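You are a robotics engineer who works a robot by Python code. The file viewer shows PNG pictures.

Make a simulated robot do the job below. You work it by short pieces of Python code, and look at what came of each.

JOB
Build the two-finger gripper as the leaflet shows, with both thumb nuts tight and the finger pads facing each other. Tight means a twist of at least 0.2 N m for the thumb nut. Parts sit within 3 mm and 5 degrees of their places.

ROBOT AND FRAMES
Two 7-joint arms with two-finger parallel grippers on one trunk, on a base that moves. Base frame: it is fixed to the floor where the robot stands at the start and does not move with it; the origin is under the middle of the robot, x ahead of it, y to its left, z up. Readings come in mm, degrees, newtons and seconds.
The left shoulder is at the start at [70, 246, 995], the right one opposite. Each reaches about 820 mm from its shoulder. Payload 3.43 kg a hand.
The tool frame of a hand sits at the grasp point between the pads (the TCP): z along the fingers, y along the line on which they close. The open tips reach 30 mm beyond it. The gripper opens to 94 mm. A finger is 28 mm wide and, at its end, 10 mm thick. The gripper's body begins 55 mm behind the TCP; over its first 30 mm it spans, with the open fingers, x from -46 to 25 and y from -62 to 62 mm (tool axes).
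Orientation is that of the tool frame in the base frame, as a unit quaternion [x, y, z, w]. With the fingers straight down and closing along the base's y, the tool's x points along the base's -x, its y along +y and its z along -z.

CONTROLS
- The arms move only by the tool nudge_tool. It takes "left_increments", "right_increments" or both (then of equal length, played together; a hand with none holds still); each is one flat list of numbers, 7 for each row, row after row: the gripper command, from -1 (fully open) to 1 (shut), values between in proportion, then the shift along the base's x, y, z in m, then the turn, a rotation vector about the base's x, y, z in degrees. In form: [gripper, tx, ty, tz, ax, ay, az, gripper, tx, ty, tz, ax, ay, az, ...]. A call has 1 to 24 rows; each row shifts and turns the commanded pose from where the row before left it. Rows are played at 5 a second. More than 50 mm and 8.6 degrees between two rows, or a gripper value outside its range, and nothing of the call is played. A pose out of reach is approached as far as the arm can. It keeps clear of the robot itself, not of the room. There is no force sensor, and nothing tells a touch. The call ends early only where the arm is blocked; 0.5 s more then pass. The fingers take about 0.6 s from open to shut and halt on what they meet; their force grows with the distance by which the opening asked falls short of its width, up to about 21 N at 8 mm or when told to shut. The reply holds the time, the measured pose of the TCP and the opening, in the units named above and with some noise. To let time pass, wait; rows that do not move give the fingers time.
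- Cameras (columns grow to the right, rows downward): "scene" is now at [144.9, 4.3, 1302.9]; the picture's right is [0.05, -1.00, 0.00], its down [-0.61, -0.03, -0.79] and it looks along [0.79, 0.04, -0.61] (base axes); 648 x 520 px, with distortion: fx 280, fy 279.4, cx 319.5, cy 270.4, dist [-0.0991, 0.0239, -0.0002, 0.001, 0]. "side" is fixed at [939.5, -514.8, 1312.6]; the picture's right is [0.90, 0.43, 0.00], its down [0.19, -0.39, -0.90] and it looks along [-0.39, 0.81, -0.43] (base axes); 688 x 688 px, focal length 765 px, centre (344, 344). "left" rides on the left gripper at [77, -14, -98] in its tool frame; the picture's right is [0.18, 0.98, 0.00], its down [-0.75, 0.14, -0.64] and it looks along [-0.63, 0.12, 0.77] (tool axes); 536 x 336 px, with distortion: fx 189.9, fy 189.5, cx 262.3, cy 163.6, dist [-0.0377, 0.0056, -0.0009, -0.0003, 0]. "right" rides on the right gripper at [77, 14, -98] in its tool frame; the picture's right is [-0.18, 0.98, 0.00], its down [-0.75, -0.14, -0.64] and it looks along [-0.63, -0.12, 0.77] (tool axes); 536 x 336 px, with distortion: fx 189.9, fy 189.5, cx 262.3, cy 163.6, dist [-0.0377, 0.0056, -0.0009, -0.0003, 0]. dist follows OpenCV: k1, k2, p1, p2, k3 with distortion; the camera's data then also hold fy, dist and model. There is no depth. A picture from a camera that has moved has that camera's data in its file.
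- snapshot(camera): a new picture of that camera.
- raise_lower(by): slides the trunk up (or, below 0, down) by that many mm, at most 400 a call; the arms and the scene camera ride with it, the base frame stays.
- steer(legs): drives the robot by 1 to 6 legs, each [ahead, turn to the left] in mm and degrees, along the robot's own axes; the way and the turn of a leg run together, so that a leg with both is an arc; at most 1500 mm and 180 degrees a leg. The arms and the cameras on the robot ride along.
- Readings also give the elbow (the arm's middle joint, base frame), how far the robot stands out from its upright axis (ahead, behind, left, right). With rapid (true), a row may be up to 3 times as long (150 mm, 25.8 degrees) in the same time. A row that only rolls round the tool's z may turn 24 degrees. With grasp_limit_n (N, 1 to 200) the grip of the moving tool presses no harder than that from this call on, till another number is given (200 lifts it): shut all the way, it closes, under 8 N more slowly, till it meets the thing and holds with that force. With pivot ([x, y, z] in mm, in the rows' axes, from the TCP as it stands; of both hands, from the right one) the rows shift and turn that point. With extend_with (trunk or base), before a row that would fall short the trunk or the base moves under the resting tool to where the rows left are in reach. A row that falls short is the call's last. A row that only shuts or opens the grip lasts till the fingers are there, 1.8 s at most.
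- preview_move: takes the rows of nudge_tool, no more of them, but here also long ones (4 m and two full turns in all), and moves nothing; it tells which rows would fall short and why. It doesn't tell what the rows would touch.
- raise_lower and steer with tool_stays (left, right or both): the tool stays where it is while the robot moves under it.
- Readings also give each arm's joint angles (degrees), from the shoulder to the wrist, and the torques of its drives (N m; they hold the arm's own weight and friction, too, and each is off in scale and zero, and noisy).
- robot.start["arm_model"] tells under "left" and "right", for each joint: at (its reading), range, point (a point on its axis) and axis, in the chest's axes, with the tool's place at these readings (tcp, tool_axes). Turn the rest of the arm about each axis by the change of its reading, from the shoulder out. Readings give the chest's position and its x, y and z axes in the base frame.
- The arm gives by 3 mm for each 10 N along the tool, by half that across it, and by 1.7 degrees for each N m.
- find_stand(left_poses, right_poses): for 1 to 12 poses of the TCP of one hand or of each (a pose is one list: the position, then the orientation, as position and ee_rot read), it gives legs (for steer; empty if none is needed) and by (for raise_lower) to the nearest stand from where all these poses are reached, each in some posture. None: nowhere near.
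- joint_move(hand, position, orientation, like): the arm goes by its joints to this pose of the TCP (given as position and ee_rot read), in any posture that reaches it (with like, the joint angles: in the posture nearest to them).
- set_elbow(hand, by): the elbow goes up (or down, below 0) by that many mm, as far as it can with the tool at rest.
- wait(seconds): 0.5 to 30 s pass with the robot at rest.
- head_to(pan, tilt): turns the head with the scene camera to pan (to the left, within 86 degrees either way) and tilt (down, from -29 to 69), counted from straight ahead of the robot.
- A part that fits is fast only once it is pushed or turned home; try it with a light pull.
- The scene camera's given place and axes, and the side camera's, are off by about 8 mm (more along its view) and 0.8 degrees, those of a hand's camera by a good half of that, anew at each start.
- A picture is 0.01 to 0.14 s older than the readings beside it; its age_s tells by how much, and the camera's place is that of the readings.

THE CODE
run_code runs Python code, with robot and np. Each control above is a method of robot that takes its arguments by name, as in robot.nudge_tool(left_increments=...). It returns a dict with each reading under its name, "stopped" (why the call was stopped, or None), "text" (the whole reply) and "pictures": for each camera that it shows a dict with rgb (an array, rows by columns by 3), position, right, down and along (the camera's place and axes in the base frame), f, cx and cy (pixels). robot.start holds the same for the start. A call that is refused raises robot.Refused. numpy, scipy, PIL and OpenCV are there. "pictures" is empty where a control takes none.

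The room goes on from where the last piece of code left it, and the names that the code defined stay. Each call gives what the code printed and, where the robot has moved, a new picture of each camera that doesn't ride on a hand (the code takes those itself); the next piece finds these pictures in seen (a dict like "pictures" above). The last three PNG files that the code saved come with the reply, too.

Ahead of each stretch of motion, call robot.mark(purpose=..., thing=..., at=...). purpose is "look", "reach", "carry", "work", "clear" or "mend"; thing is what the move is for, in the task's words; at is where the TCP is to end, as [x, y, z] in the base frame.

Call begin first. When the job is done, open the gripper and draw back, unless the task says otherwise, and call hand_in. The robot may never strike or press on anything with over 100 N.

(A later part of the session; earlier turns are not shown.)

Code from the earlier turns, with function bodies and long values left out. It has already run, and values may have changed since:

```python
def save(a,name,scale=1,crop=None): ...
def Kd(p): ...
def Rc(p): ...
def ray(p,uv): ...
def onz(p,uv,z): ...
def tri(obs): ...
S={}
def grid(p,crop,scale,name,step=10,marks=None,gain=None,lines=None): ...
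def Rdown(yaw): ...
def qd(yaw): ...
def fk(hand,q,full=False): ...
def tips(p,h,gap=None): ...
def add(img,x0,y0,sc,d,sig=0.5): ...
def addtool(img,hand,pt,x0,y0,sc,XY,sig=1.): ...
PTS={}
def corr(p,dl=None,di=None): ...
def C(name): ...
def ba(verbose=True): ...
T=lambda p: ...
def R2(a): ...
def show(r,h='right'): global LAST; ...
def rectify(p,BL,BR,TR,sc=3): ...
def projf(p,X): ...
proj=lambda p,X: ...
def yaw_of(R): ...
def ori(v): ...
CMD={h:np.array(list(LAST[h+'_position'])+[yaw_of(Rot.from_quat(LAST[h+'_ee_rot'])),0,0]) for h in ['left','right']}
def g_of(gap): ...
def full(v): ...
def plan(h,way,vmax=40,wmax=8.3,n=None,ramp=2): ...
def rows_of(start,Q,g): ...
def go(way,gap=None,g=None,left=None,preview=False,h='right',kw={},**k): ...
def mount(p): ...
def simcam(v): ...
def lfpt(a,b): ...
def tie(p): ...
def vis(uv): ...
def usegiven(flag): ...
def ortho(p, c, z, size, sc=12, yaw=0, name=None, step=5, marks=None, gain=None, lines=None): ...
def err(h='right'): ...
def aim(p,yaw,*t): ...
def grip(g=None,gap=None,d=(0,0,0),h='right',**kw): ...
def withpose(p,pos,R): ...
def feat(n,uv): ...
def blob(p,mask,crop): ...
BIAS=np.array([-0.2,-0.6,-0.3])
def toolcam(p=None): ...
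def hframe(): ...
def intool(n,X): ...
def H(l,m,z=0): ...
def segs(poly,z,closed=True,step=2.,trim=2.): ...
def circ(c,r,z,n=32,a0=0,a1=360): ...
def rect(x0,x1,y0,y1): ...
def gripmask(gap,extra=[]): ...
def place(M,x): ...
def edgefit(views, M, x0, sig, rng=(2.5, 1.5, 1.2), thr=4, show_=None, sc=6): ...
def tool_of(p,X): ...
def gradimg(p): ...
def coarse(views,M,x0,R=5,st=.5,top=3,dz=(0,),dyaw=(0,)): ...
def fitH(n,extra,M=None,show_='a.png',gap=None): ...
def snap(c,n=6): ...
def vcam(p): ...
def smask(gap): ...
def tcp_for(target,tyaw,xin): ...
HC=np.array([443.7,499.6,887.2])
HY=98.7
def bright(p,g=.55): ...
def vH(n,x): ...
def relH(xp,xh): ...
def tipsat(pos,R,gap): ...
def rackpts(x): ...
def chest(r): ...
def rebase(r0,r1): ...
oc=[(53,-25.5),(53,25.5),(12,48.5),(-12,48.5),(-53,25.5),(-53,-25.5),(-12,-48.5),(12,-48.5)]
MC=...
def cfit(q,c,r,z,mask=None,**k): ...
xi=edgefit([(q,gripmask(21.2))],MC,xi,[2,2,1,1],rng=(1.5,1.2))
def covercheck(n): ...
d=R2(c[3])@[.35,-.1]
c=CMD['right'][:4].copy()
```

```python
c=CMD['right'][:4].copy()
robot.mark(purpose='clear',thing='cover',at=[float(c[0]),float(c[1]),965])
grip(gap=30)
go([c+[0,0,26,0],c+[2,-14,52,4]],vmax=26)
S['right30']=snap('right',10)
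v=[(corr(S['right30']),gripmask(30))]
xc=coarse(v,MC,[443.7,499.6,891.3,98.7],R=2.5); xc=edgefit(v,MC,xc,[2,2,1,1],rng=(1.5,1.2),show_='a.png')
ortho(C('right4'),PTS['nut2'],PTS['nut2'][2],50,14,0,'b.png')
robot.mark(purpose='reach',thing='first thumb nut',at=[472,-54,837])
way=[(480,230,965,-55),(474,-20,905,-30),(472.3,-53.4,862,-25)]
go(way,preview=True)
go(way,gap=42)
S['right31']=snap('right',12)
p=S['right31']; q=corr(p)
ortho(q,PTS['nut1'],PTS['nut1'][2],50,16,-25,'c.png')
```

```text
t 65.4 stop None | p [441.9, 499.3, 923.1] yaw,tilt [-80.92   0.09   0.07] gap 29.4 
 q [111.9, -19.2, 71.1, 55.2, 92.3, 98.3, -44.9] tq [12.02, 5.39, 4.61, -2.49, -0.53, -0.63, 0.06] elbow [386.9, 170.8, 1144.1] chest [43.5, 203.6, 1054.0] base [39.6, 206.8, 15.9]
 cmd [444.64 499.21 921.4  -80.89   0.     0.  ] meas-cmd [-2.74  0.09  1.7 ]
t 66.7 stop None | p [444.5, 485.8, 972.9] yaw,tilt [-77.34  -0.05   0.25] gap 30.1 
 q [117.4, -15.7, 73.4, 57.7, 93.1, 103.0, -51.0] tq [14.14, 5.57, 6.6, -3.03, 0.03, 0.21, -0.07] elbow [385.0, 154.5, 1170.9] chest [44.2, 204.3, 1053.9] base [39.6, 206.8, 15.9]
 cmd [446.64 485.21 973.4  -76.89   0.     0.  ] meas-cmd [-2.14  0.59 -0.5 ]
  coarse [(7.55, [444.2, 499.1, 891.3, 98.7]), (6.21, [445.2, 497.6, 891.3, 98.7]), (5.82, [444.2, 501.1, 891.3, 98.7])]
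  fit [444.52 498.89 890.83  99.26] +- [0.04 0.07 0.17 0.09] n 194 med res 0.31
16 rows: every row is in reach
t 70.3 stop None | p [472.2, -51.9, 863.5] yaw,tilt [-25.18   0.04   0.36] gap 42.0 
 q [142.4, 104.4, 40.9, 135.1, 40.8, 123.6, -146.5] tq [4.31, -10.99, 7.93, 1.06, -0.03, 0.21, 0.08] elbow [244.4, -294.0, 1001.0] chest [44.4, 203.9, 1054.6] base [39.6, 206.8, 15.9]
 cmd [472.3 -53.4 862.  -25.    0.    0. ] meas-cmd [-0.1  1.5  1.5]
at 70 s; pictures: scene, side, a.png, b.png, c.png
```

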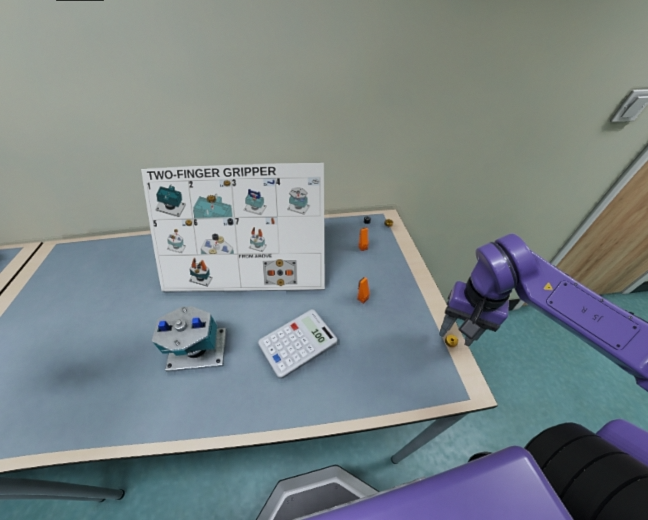

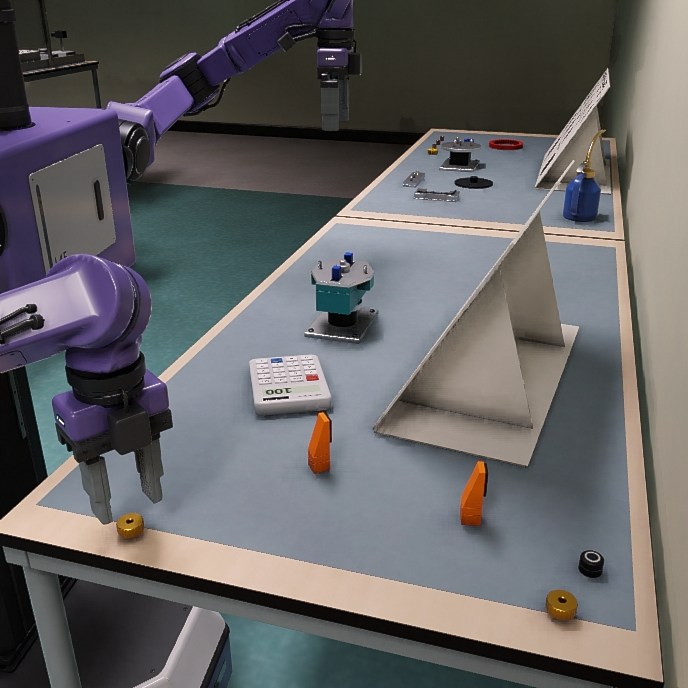

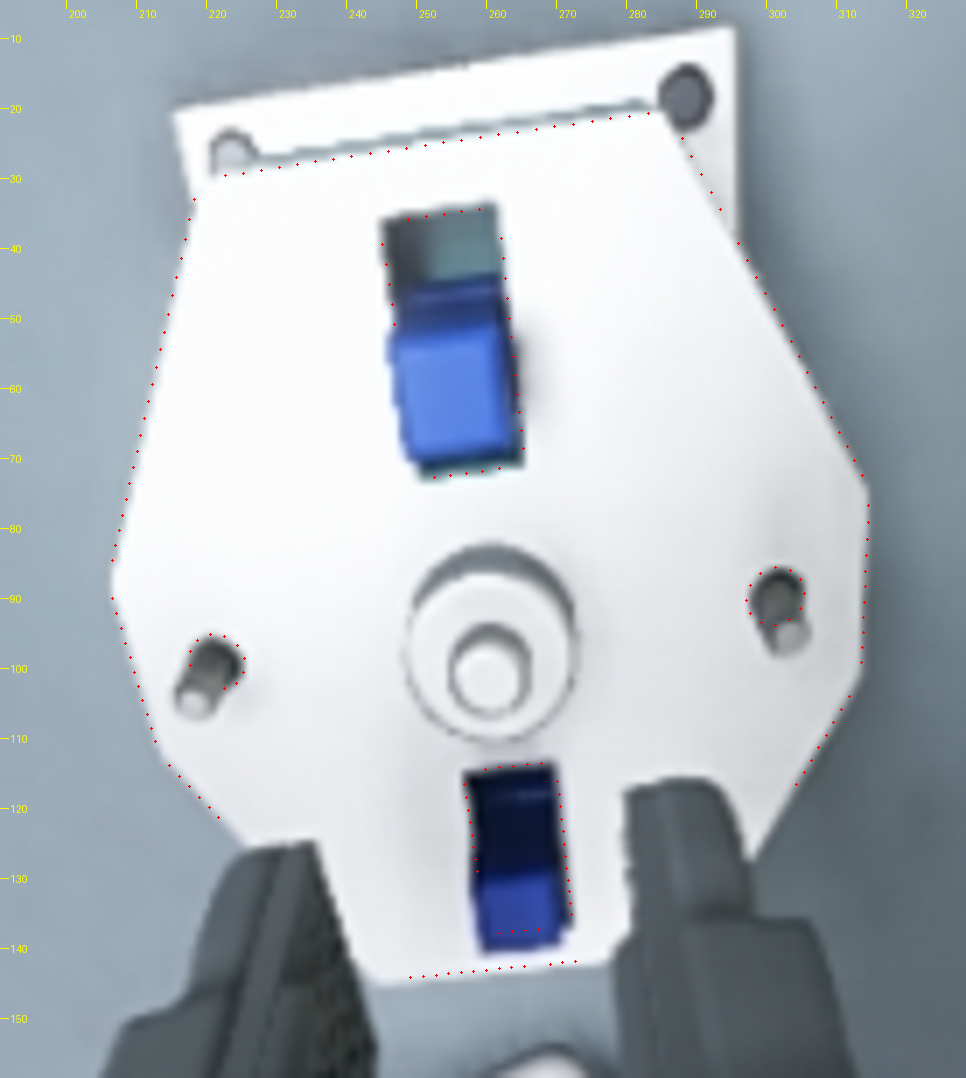

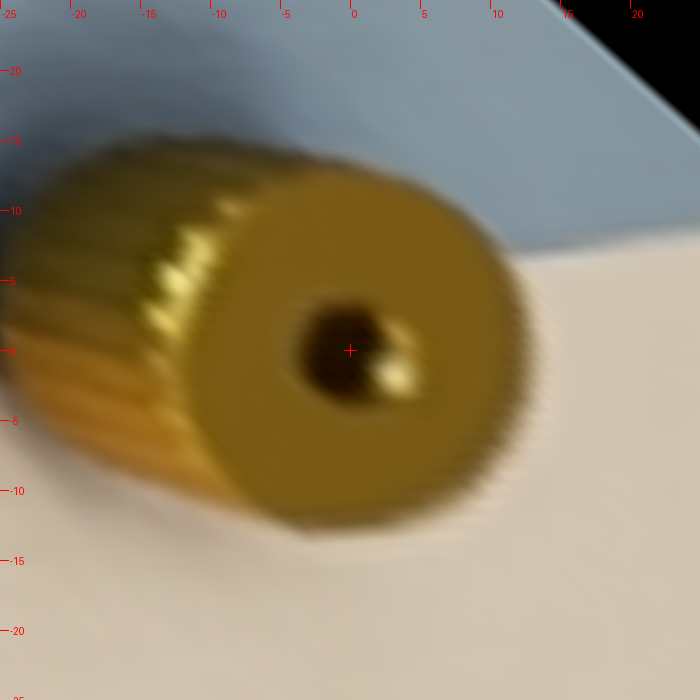

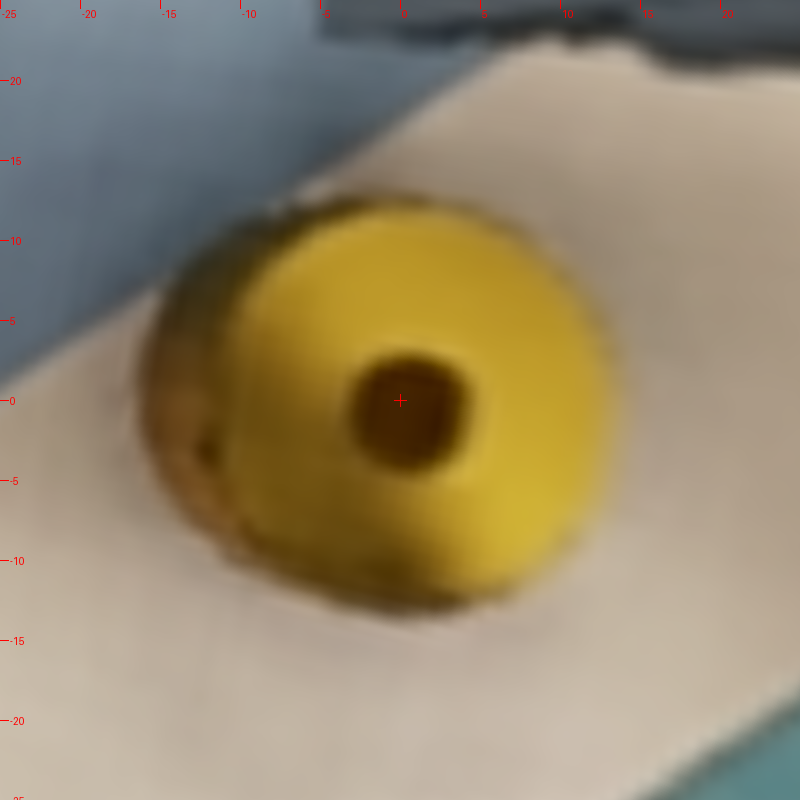

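```python
MN=np.vstack([circ((0,0),3.7,0,16),circ((0,0),12.8,-.5,24,-100,100)])
xn=edgefit([(q,None)],MN,[*(PTS['nut1'][:2]+R2(-25)@[.6,-.8]),813.9,-25],[2,2,.2,.01],rng=(1.5,1.2))
d=np.r_[xn[:2],837.3]-p['right_p']; print(d)
c=CMD['right'][:4].copy()
go([c+[d[0],d[1],d[2]*.5,0],c+[d[0],d[1],d[2],0]],vmax=13,gap=36)
S['right32']=p=snap('right',10); S['side32']=snap('side',2)
xn=edgefit([(vcam(p),None)],MN,[0,0,-23.4,0],[2,2,.2,.01],rng=(2.,1.5,1.2),show_='a.png')
c=CMD['right']; grid(S['side32'],(80,480,180,560),12,'b.png',10,marks=proj(corr(S['side32']),tipsat(c[:3]+BIAS,ori(c).as_matrix(),36)))
```

```text
fit [472.3  -54.94 814.01 -25.  ] +- [0.17 0.14 0.28 0.01] n 39 med res 0.14
[  0.18  -1.36 -24.76]
t 71.5 stop None | p [471.4, -54.2, 836.2] yaw,tilt [-25.18   0.06   0.25] gap 36.2 
 q [141.0, 105.4, 37.3, 134.8, 39.6, 118.8, -144.5] tq [4.99, -10.67, 8.31, 1.94, 0.11, 0.1, 0.09] elbow [236.4, -292.5, 993.7] chest [44.3, 203.9, 1054.6] base [39.6, 206.8, 15.9]
 cmd [472.48 -54.76 837.24 -25.     0.     0.  ] meas-cmd [-1.08  0.56 -1.04]
  fit [  0.94   0.26 -23.23  -0.  ] +- [0.29 0.11 0.37 0.01] n 40 med res 0.23
at 71 s; pictures: scene, side, a.png, b.png
```

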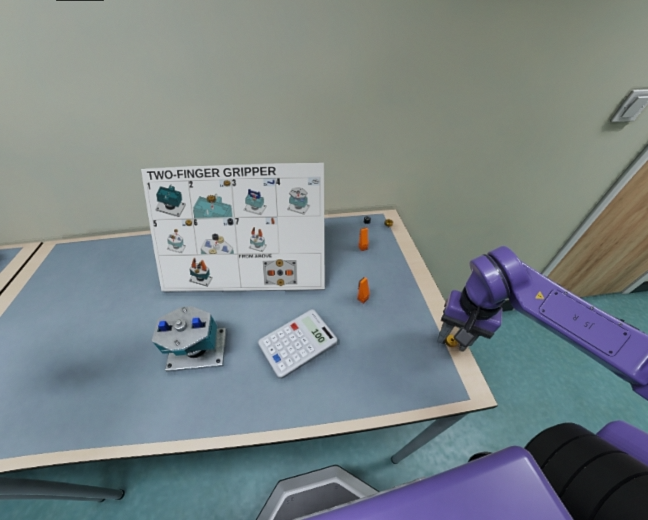

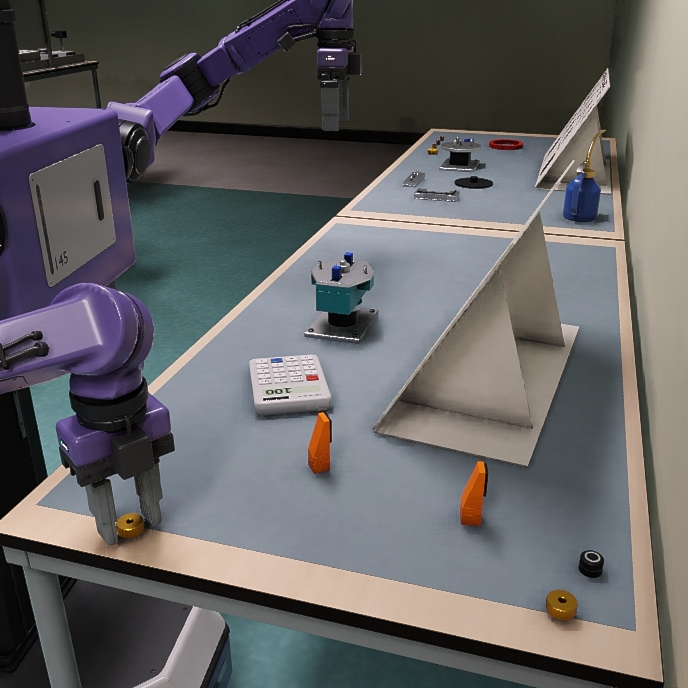

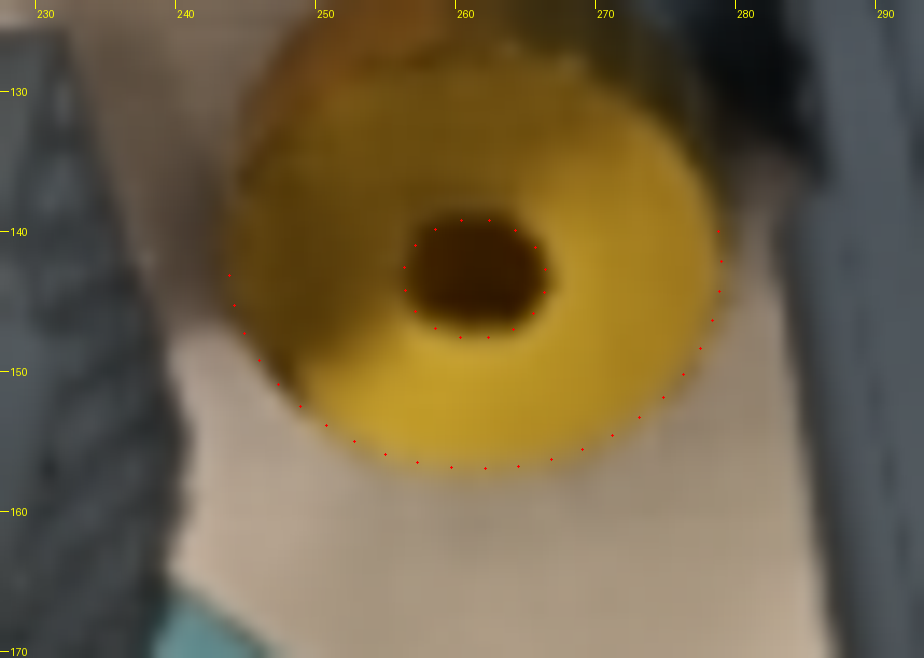

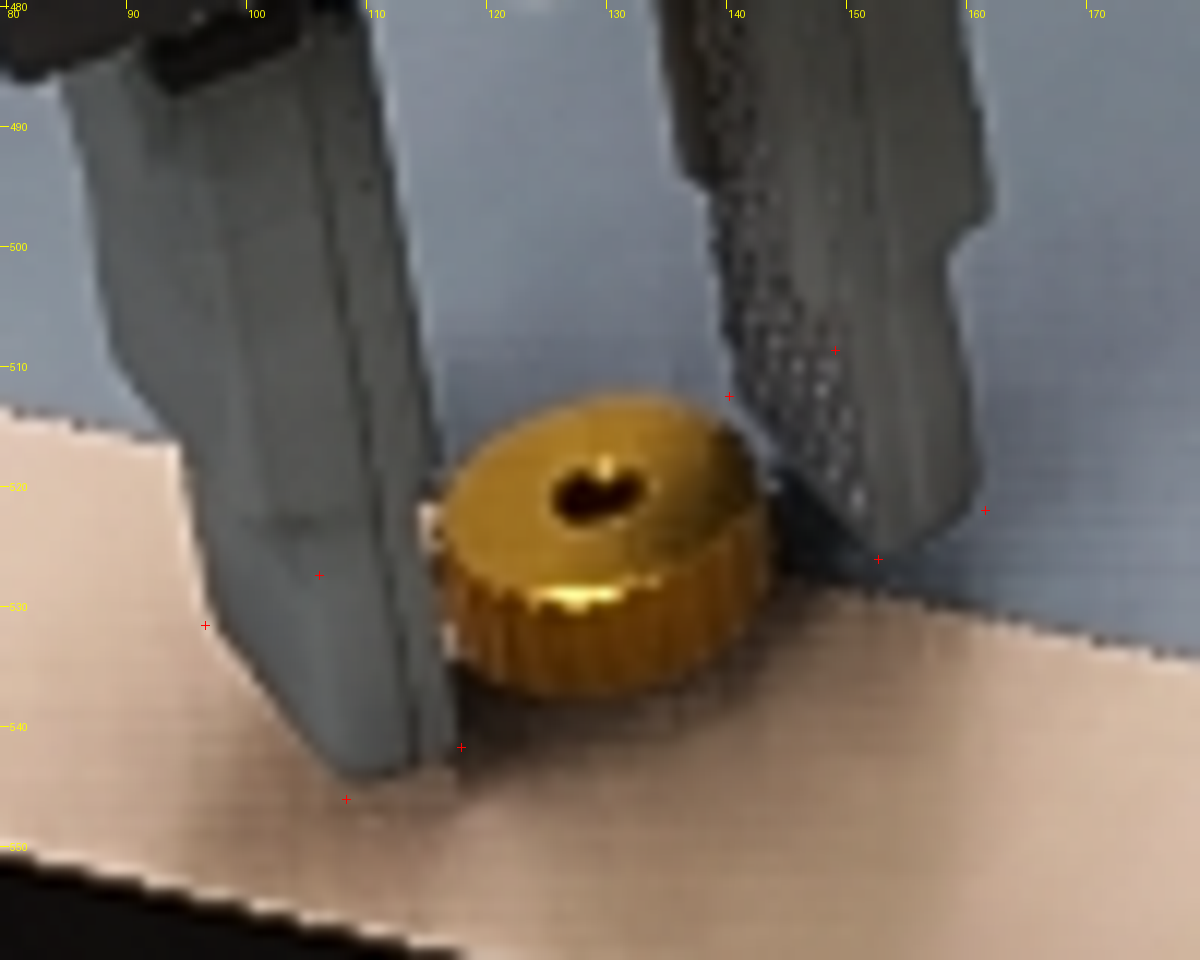

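```python
d=R2(-25)@[.9,.25]
grip(1,d=(d[0],d[1],0))
S['right33']=p=snap('right',10)
MNh=np.vstack([circ((0,0),3.7,0,16),circ((0,0),12.8,-.5,12,-50,50)])
xn=edgefit([(vcam(p),None)],MNh,[0,0,-23.3,0],[2,2,.1,.01],rng=(2.,1.5,1.2))
sN=H(0,37,16.5); print(sN)
robot.mark(purpose='carry',thing='first thumb nut',at=[407.1,494,941])
c=CMD['right'][:4].copy(); PS=34
t=np.r_[sN[:2]-R2(PS)@xn[:2]+[.3,-.2],958,PS]
way=[c+[0,3,40,0],(455,200,945,-5),t+[8,-50,8,-6],t]
go(way,preview=True)
```

```text
t 72.1 stop None | p [473.0, -54.6, 836.0] yaw,tilt [-25.18   0.06   0.25] gap 24.6 
 q [141.0, 105.3, 37.3, 134.5, 39.6, 118.7, -144.7] tq [4.88, -10.73, 7.95, 2.07, 0.14, 0.04, 0.14] elbow [238.9, -294.5, 997.4] chest [44.4, 203.9, 1054.6] base [39.6, 206.8, 15.9]
 cmd [473.4  -54.91 837.24 -25.     0.     0.  ] meas-cmd [-0.4   0.31 -1.24]
  fit [  0.29  -0.15 -23.29  -0.  ] +- [0.12 0.12 0.1  0.01] n 28 med res 0.1
[407.13 494.   903.7 ]
17 rows: every row is in reach
at 72 s; pictures: scene, side
```

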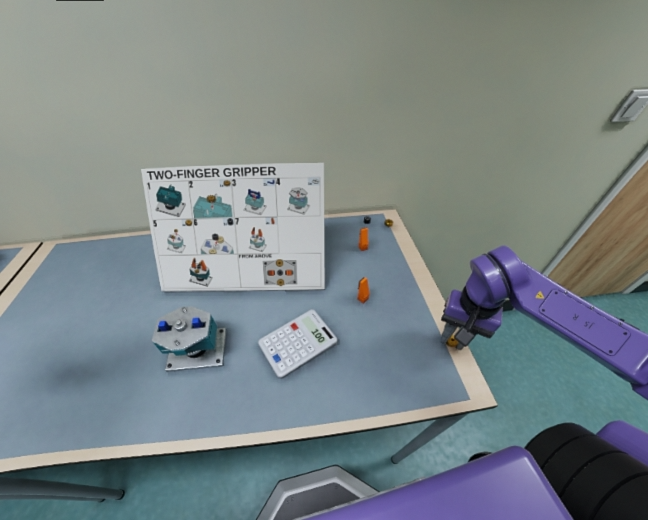

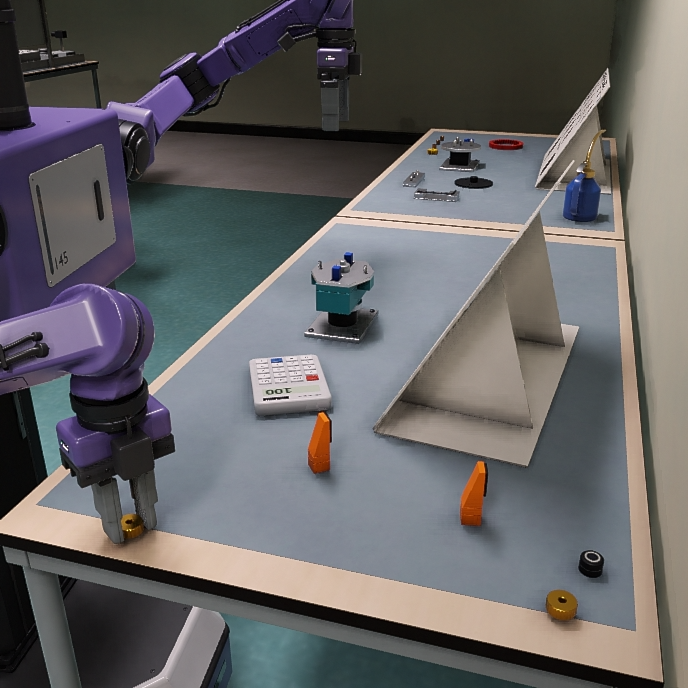

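```python
t[2]=972
go([c+[0,3,40,0],(455,200,950,-5),t+[8,-50,2,-6],t])
S['right34']=p=snap('right',12); q=vcam(p); z0=p['right_p'][2]
xn=edgefit([(q,None)],MNh,xn,[2,2,.1,.01],rng=(1.5,1.2))
nbox=[[(-14,14),(-13,13),(22,35)]]
def fitC(p,gap,extra,M=None,show_=None,R=2.5):
    q=vcam(p); psi=yaw_of(p['right_R']); M=MC if M is None else M
    x0=np.r_[R2(-psi)@(HC[:2]-p['right_p'][:2]),891.3-p['right_p'][2],HY-psi]
    v=[(q,gripmask(gap,extra))]; x=coarse(v,M,x0,R=R,top=2); return edgefit(v,M,x,[2,2,1,1],rng=(1.5,1.2),show_=show_)
MCo=np.vstack([segs(oc,0),segs([(40,-6.6),(46.5,-6.6),(46.5,6.6),(40,6.6)],0,False,1.5,1),segs([(-40,-6.6),(-46.5,-6.6),(-46.5,6.6),(-40,6.6)],0,False,1.5,1)])
xc34=fitC(p,24.6,nbox,MCo,show_='a.png')
grid(p,(235,90,290,160),16,'b.png',5,marks=proj(q,[[xn[0],xn[1],903.7-z0],[xn[0],xn[1],891.3-z0]]))
```

```text
t 76.1 stop None | p [407.7, 494.8, 973.2] yaw,tilt [33.83  0.19 -0.18] gap 24.6 
 q [119.5, -17.7, 74.7, 60.9, 95.1, 101.8, -156.9] tq [12.93, 7.7, 7.64, -2.77, 0.01, 0.06, 0.11] elbow [375.7, 161.3, 1181.2] chest [44.4, 204.0, 1053.6] base [39.6, 206.8, 15.9]
 cmd [407.1  493.77 972.    34.     0.     0.  ] meas-cmd [0.6  1.03 1.2 ]
  fit [  0.34  -0.22 -23.28  -0.  ] +- [0.11 0.12 0.1  0.01] n 28 med res 0.09
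  coarse [(6.26, [33.8, -16.4, -80.7, 64.8]), (5.34, [32.8, -14.9, -80.7, 64.8])]
  fit [ 34.48 -16.97 -81.76  64.74] +- [0.21 0.23 0.72 0.25] n 70 med res 0.2
at 76 s; pictures: scene, side, a.png, b.png
```

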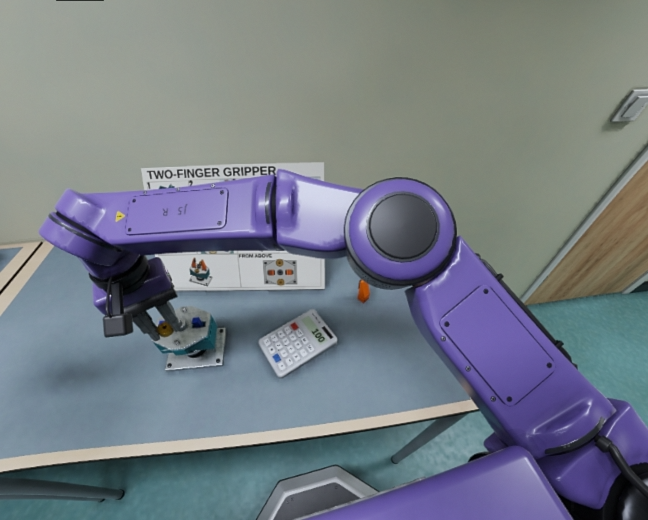

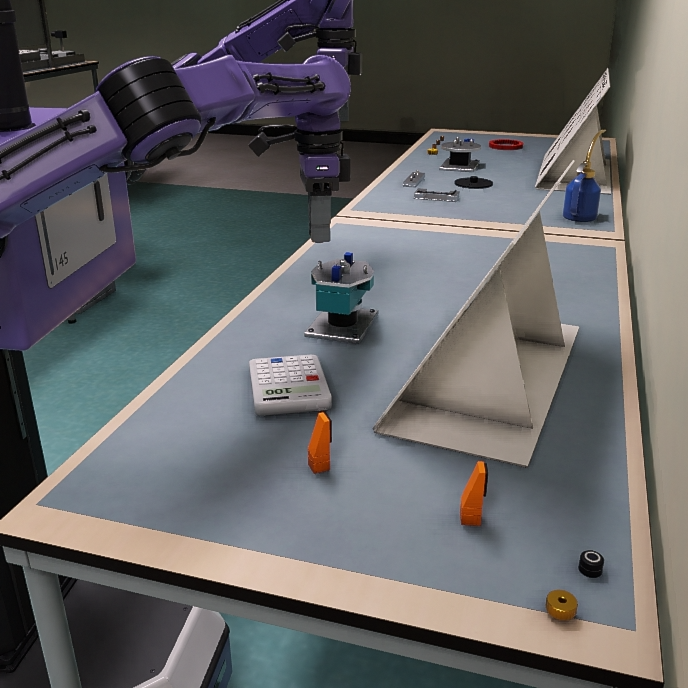

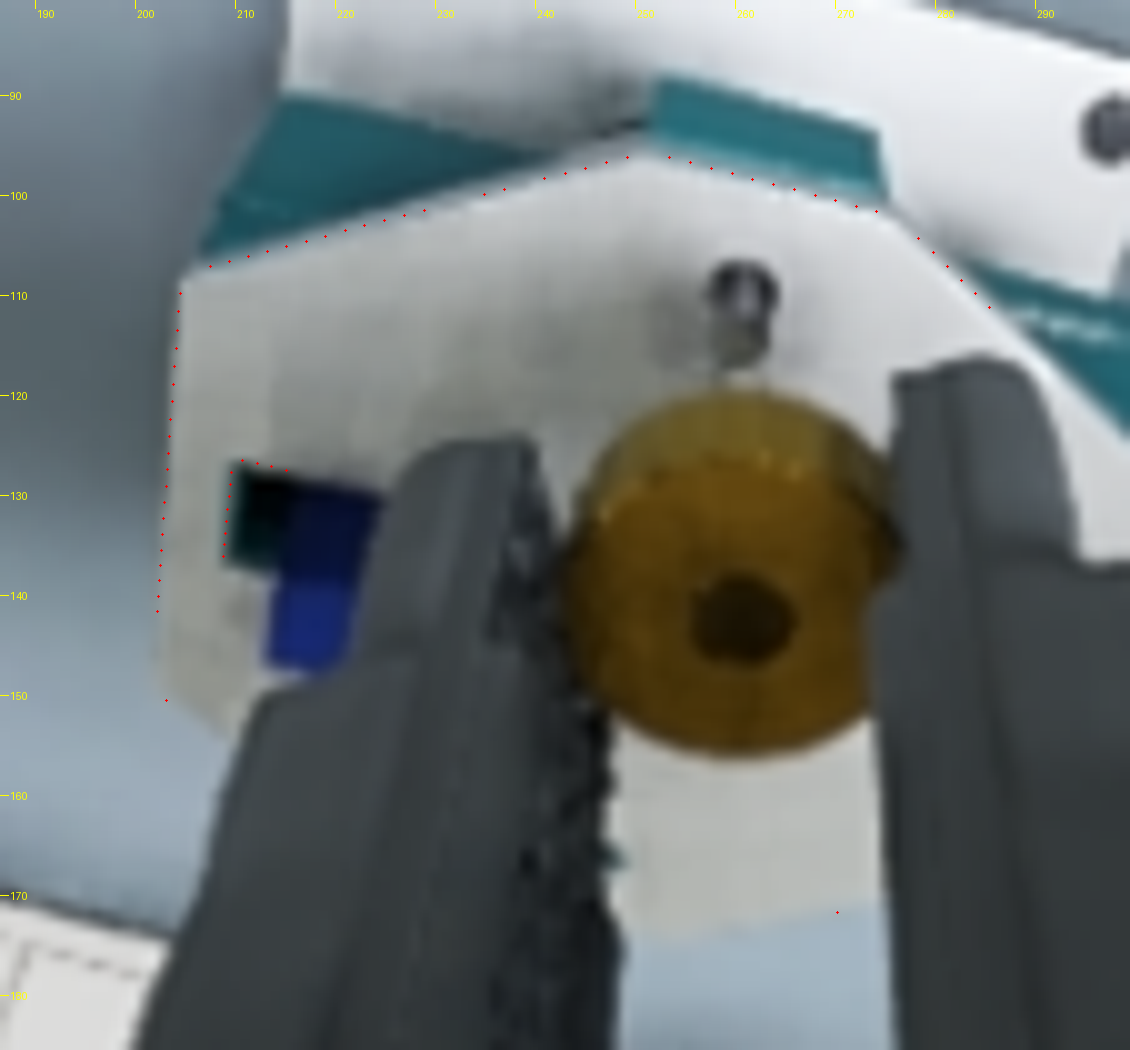

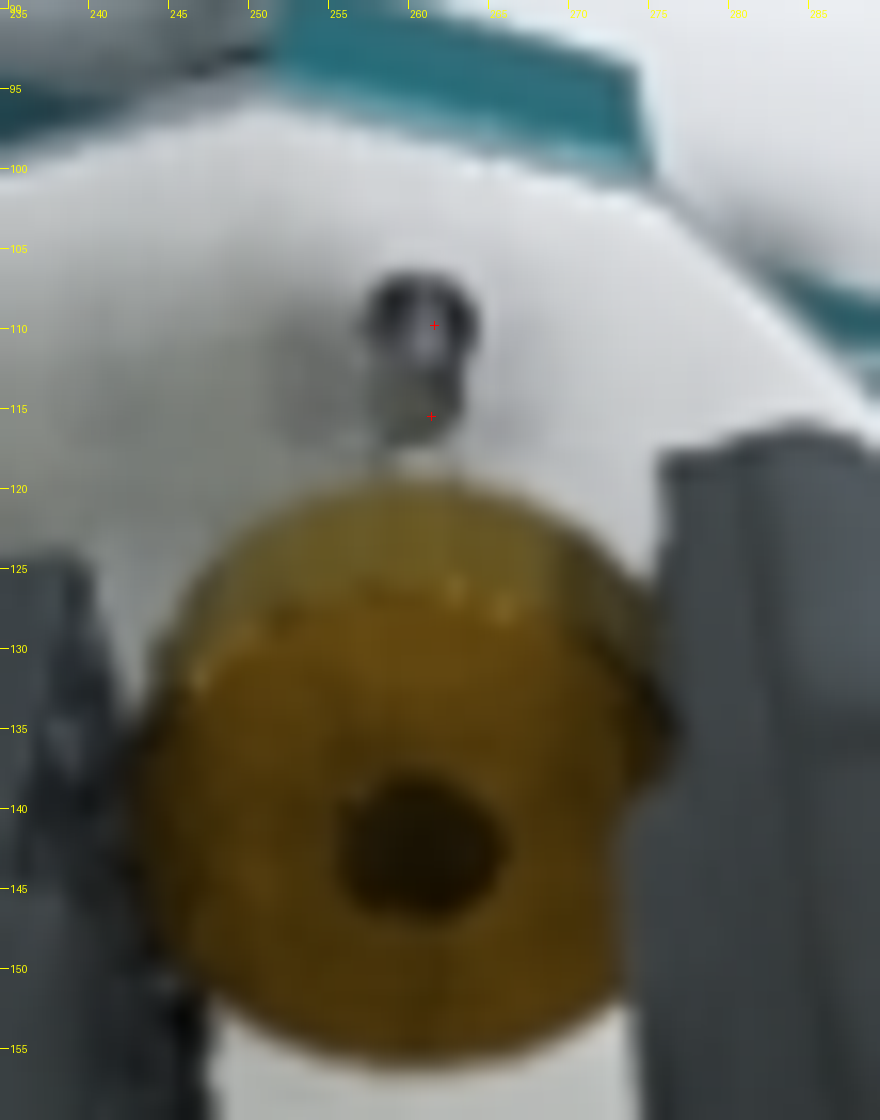

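```python
def fitCz(p,gap,extra,M=None,show_=None,zc=891.0,sz=.15):
    q=vcam(p); psi=yaw_of(p['right_R']); M=MCo if M is None else M
    x0=np.r_[R2(-psi)@(HC[:2]-p['right_p'][:2]),zc-p['right_p'][2],HY-psi]
    v=[(q,gripmask(gap,extra))]; x=coarse(v,M,x0,R=2.5,top=2); return edgefit(v,M,x,[2,2,sz,1],rng=(1.5,1.2),show_=show_)
xc34=fitCz(p,24.6,nbox)
st=onz(q,(260.4,114.6),903.3-z0); sb=onz(q,(260.75,109.8),891.0-z0); print('stud top',st,'base',sb,'hole by cover',xc34[:2]+R2(xc34[3])@[0,37])
stud=(st[:2]+sb[:2])/2; SREL=R2(-xc34[3])@(stud-xc34[:2]); print(SREL)
c=CMD['right'][:4].copy(); d=R2(c[3])@(stud-xn[:2]); print(d)
go([c+[d[0],d[1],-14,0],c+[d[0],d[1],-28.3,0]],vmax=14)
S['right35']=p=snap('right',12); q=vcam(p)
xc35=fitCz(p,24.6,nbox,show_='a.png'); print('stud',xc35[:2]+R2(xc35[3])@SREL,'nut',xn)
S['side35']=snap('side',2); grid(S['side35'],(295,230,385,320),12,'b.png',10)
```

```text
coarse [(6.25, [33.8, -16.4, -81.0, 64.8]), (5.22, [32.8, -14.9, -81.0, 64.8])]
  fit [ 34.26 -16.76 -81.04  64.64] +- [0.09 0.1  0.16 0.22] n 70 med res 0.24
stud top [ -0.54  -1.04 -68.7 ] base [  0.27  -1.08 -81.  ] hole by cover [ 0.82 -0.92]
[-0.55 37.81]
[ 0.08 -0.96]
t 77.3 stop None | p [406.2, 492.8, 943.4] yaw,tilt [33.83  0.08 -0.14] gap 24.6 
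 q [116.6, -16.9, 73.8, 63.9, 94.0, 97.9, -153.5] tq [13.39, 7.05, 7.95, -2.58, 0.05, 0.07, 0.13] elbow [381.4, 159.8, 1166.6] chest [44.4, 204.2, 1053.6] base [39.6, 206.8, 15.9]
 cmd [407.18 492.8  943.7   34.     0.     0.  ] meas-cmd [-0.98 -0.   -0.3 ]
  coarse [(5.53, [34.7, -15.1, -52.4, 64.8]), (4.66, [35.7, -16.6, -52.4, 64.8])]
  fit [ 34.27 -14.91 -52.37  65.29] +- [0.09 0.12 0.15 0.22] n 59 med res 0.12
stud [-0.3  0.4] nut [  0.34  -0.22 -23.28  -0.  ]
at 77 s; pictures: scene, side, a.png, b.png
```

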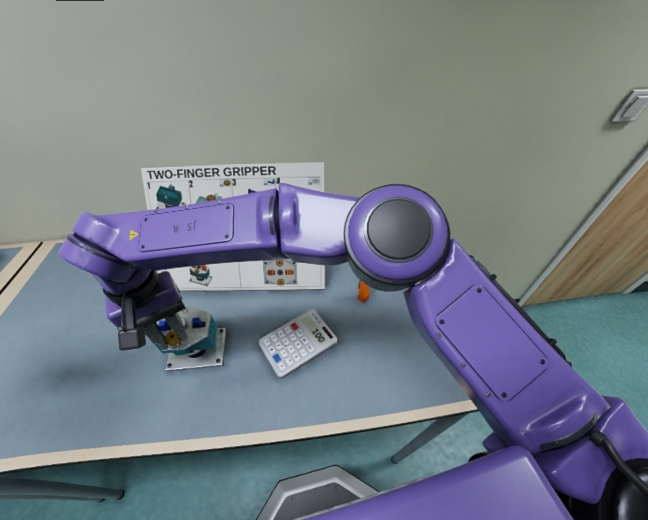

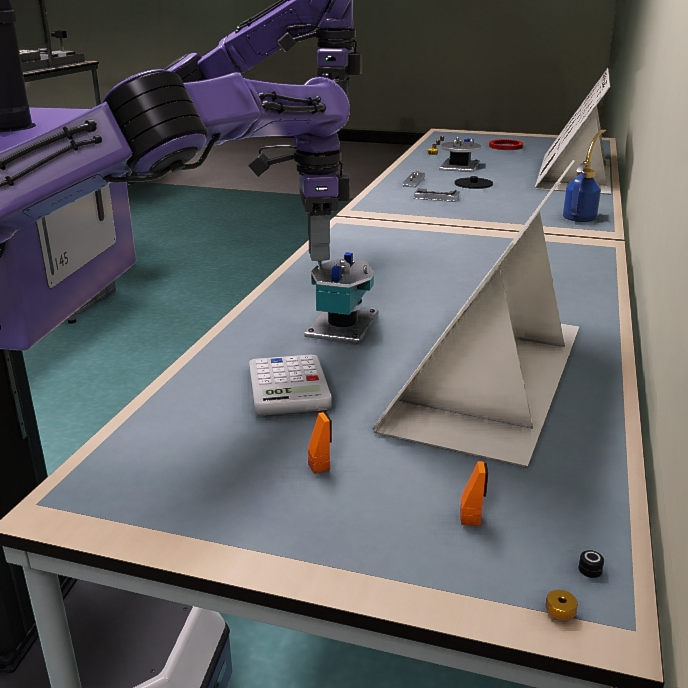

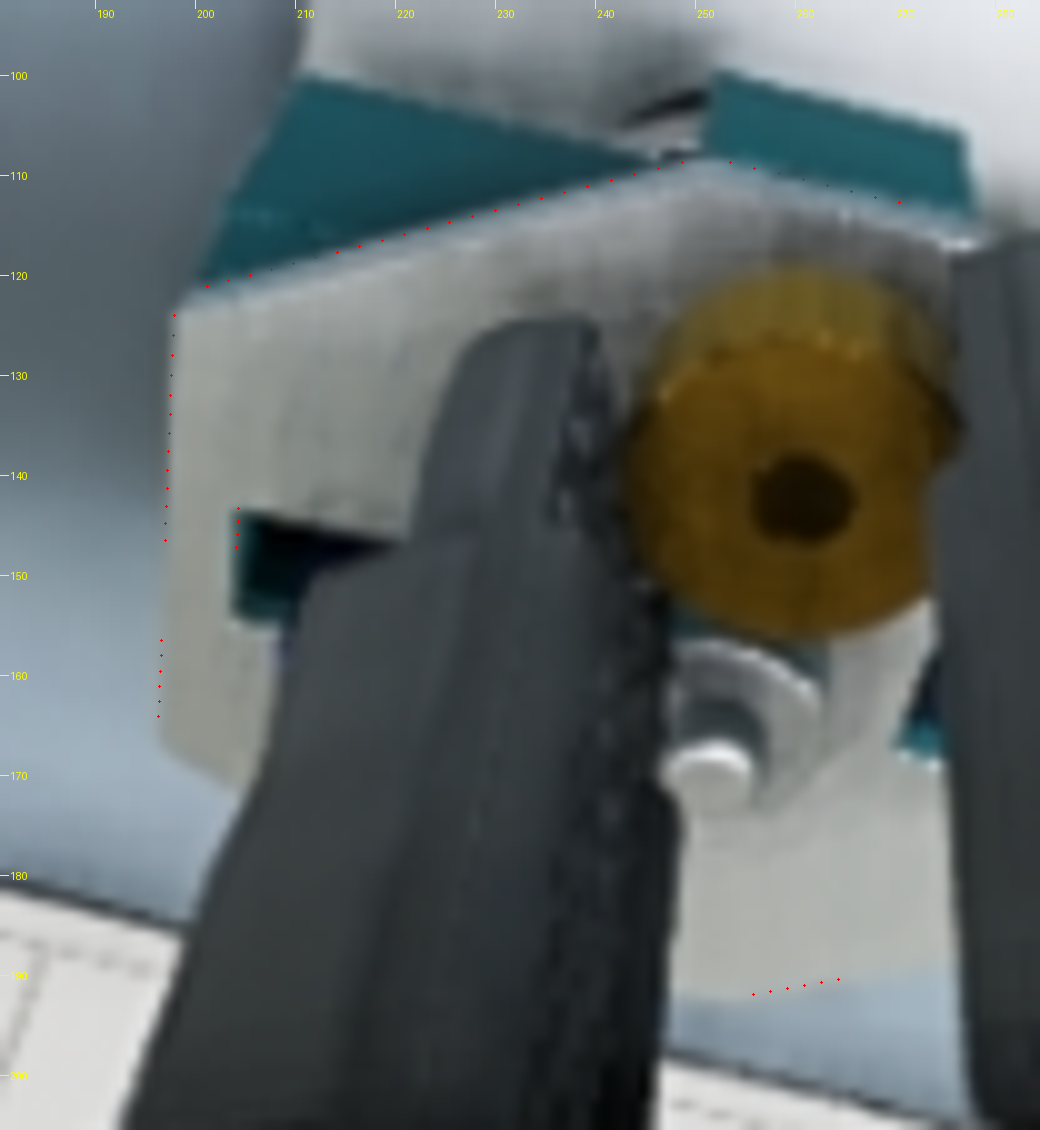

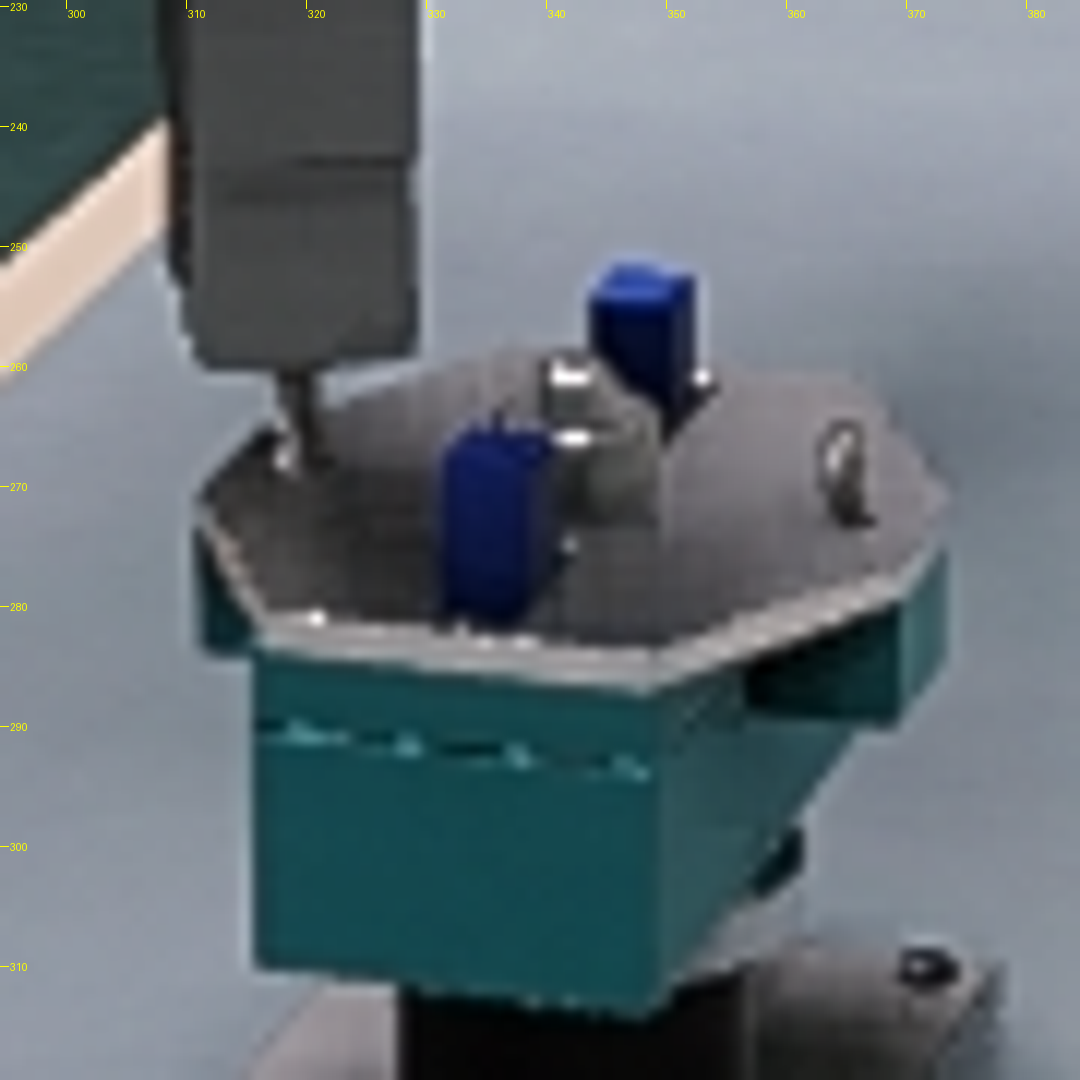

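```python
def prism_sil(poly,z1,z0,campos_local,both=False,step=2.):
    # outline of a convex upright prism (ccw polygon) as seen from a camera above
    out=[]
    for i in range(len(poly)):
        a=np.array(poly[i],float);b=np.array(poly[(i+1)%len(poly)],float); t=(b-a)/np.linalg.norm(b-a); n=np.array([t[1],-t[0]])
        f=(campos_local[:2]-a)@n
        if f>0:
            out.append(segs([a,b],z0,False,step))
            if both and f/campos_local[2]*(z1-z0)>1.5: out.append(segs([a,b],z1,False,step))
        else: out.append(segs([a,b],z1,False,step))
    return np.vstack(out)
def covermodel(p):
    cp=corr(p)['position']; cl=np.r_[R2(-HY)@(cp[:2]-HC[:2]),cp[2]-891]
    return np.vstack([prism_sil(oc,0,-4.1,cl),MCo[len(segs(oc,0)):]])
res={}
for n,nm in [('right34','a.png'),('right35','b.png')]:
    res[n]=fitCz(S[n],24.6,nbox,covermodel(S[n]),show_=nm)
SREL=R2(-res['right34'][3])@(stud-res['right34'][:2]); print(SREL)
print('stud',res['right35'][:2]+R2(res['right35'][3])@SREL,'nut',xn)
c=CMD['right']; grid(S['side35'],(295,230,345,280),20,'c.png',5,marks=list(proj(corr(S['side35']),tipsat(c[:3]+BIAS,ori(c).as_matrix(),24.6)))+list(proj(corr(S['side35']),PTS['studN'])))
```

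```text
coarse [(6.15, [35.3, -17.4, -81.0, 64.8]), (5.55, [34.3, -15.9, -81.0, 64.8])]
  fit [ 35.52 -17.36 -81.05  63.64] +- [0.1  0.12 0.17 0.26] n 71 med res 0.31
  coarse [(5.59, [36.2, -15.6, -52.4, 64.8]), (4.73, [37.2, -17.1, -52.4, 64.8])]
  fit [ 35.96 -15.71 -52.5   65.33] +- [0.11 0.14 0.23 0.21] n 59 med res 0.12
[-1.24 39.18]
stud [-0.16 -0.48] nut [  0.34  -0.22 -23.28  -0.  ]
at 77 s; pictures: a.png, b.png, c.png
```

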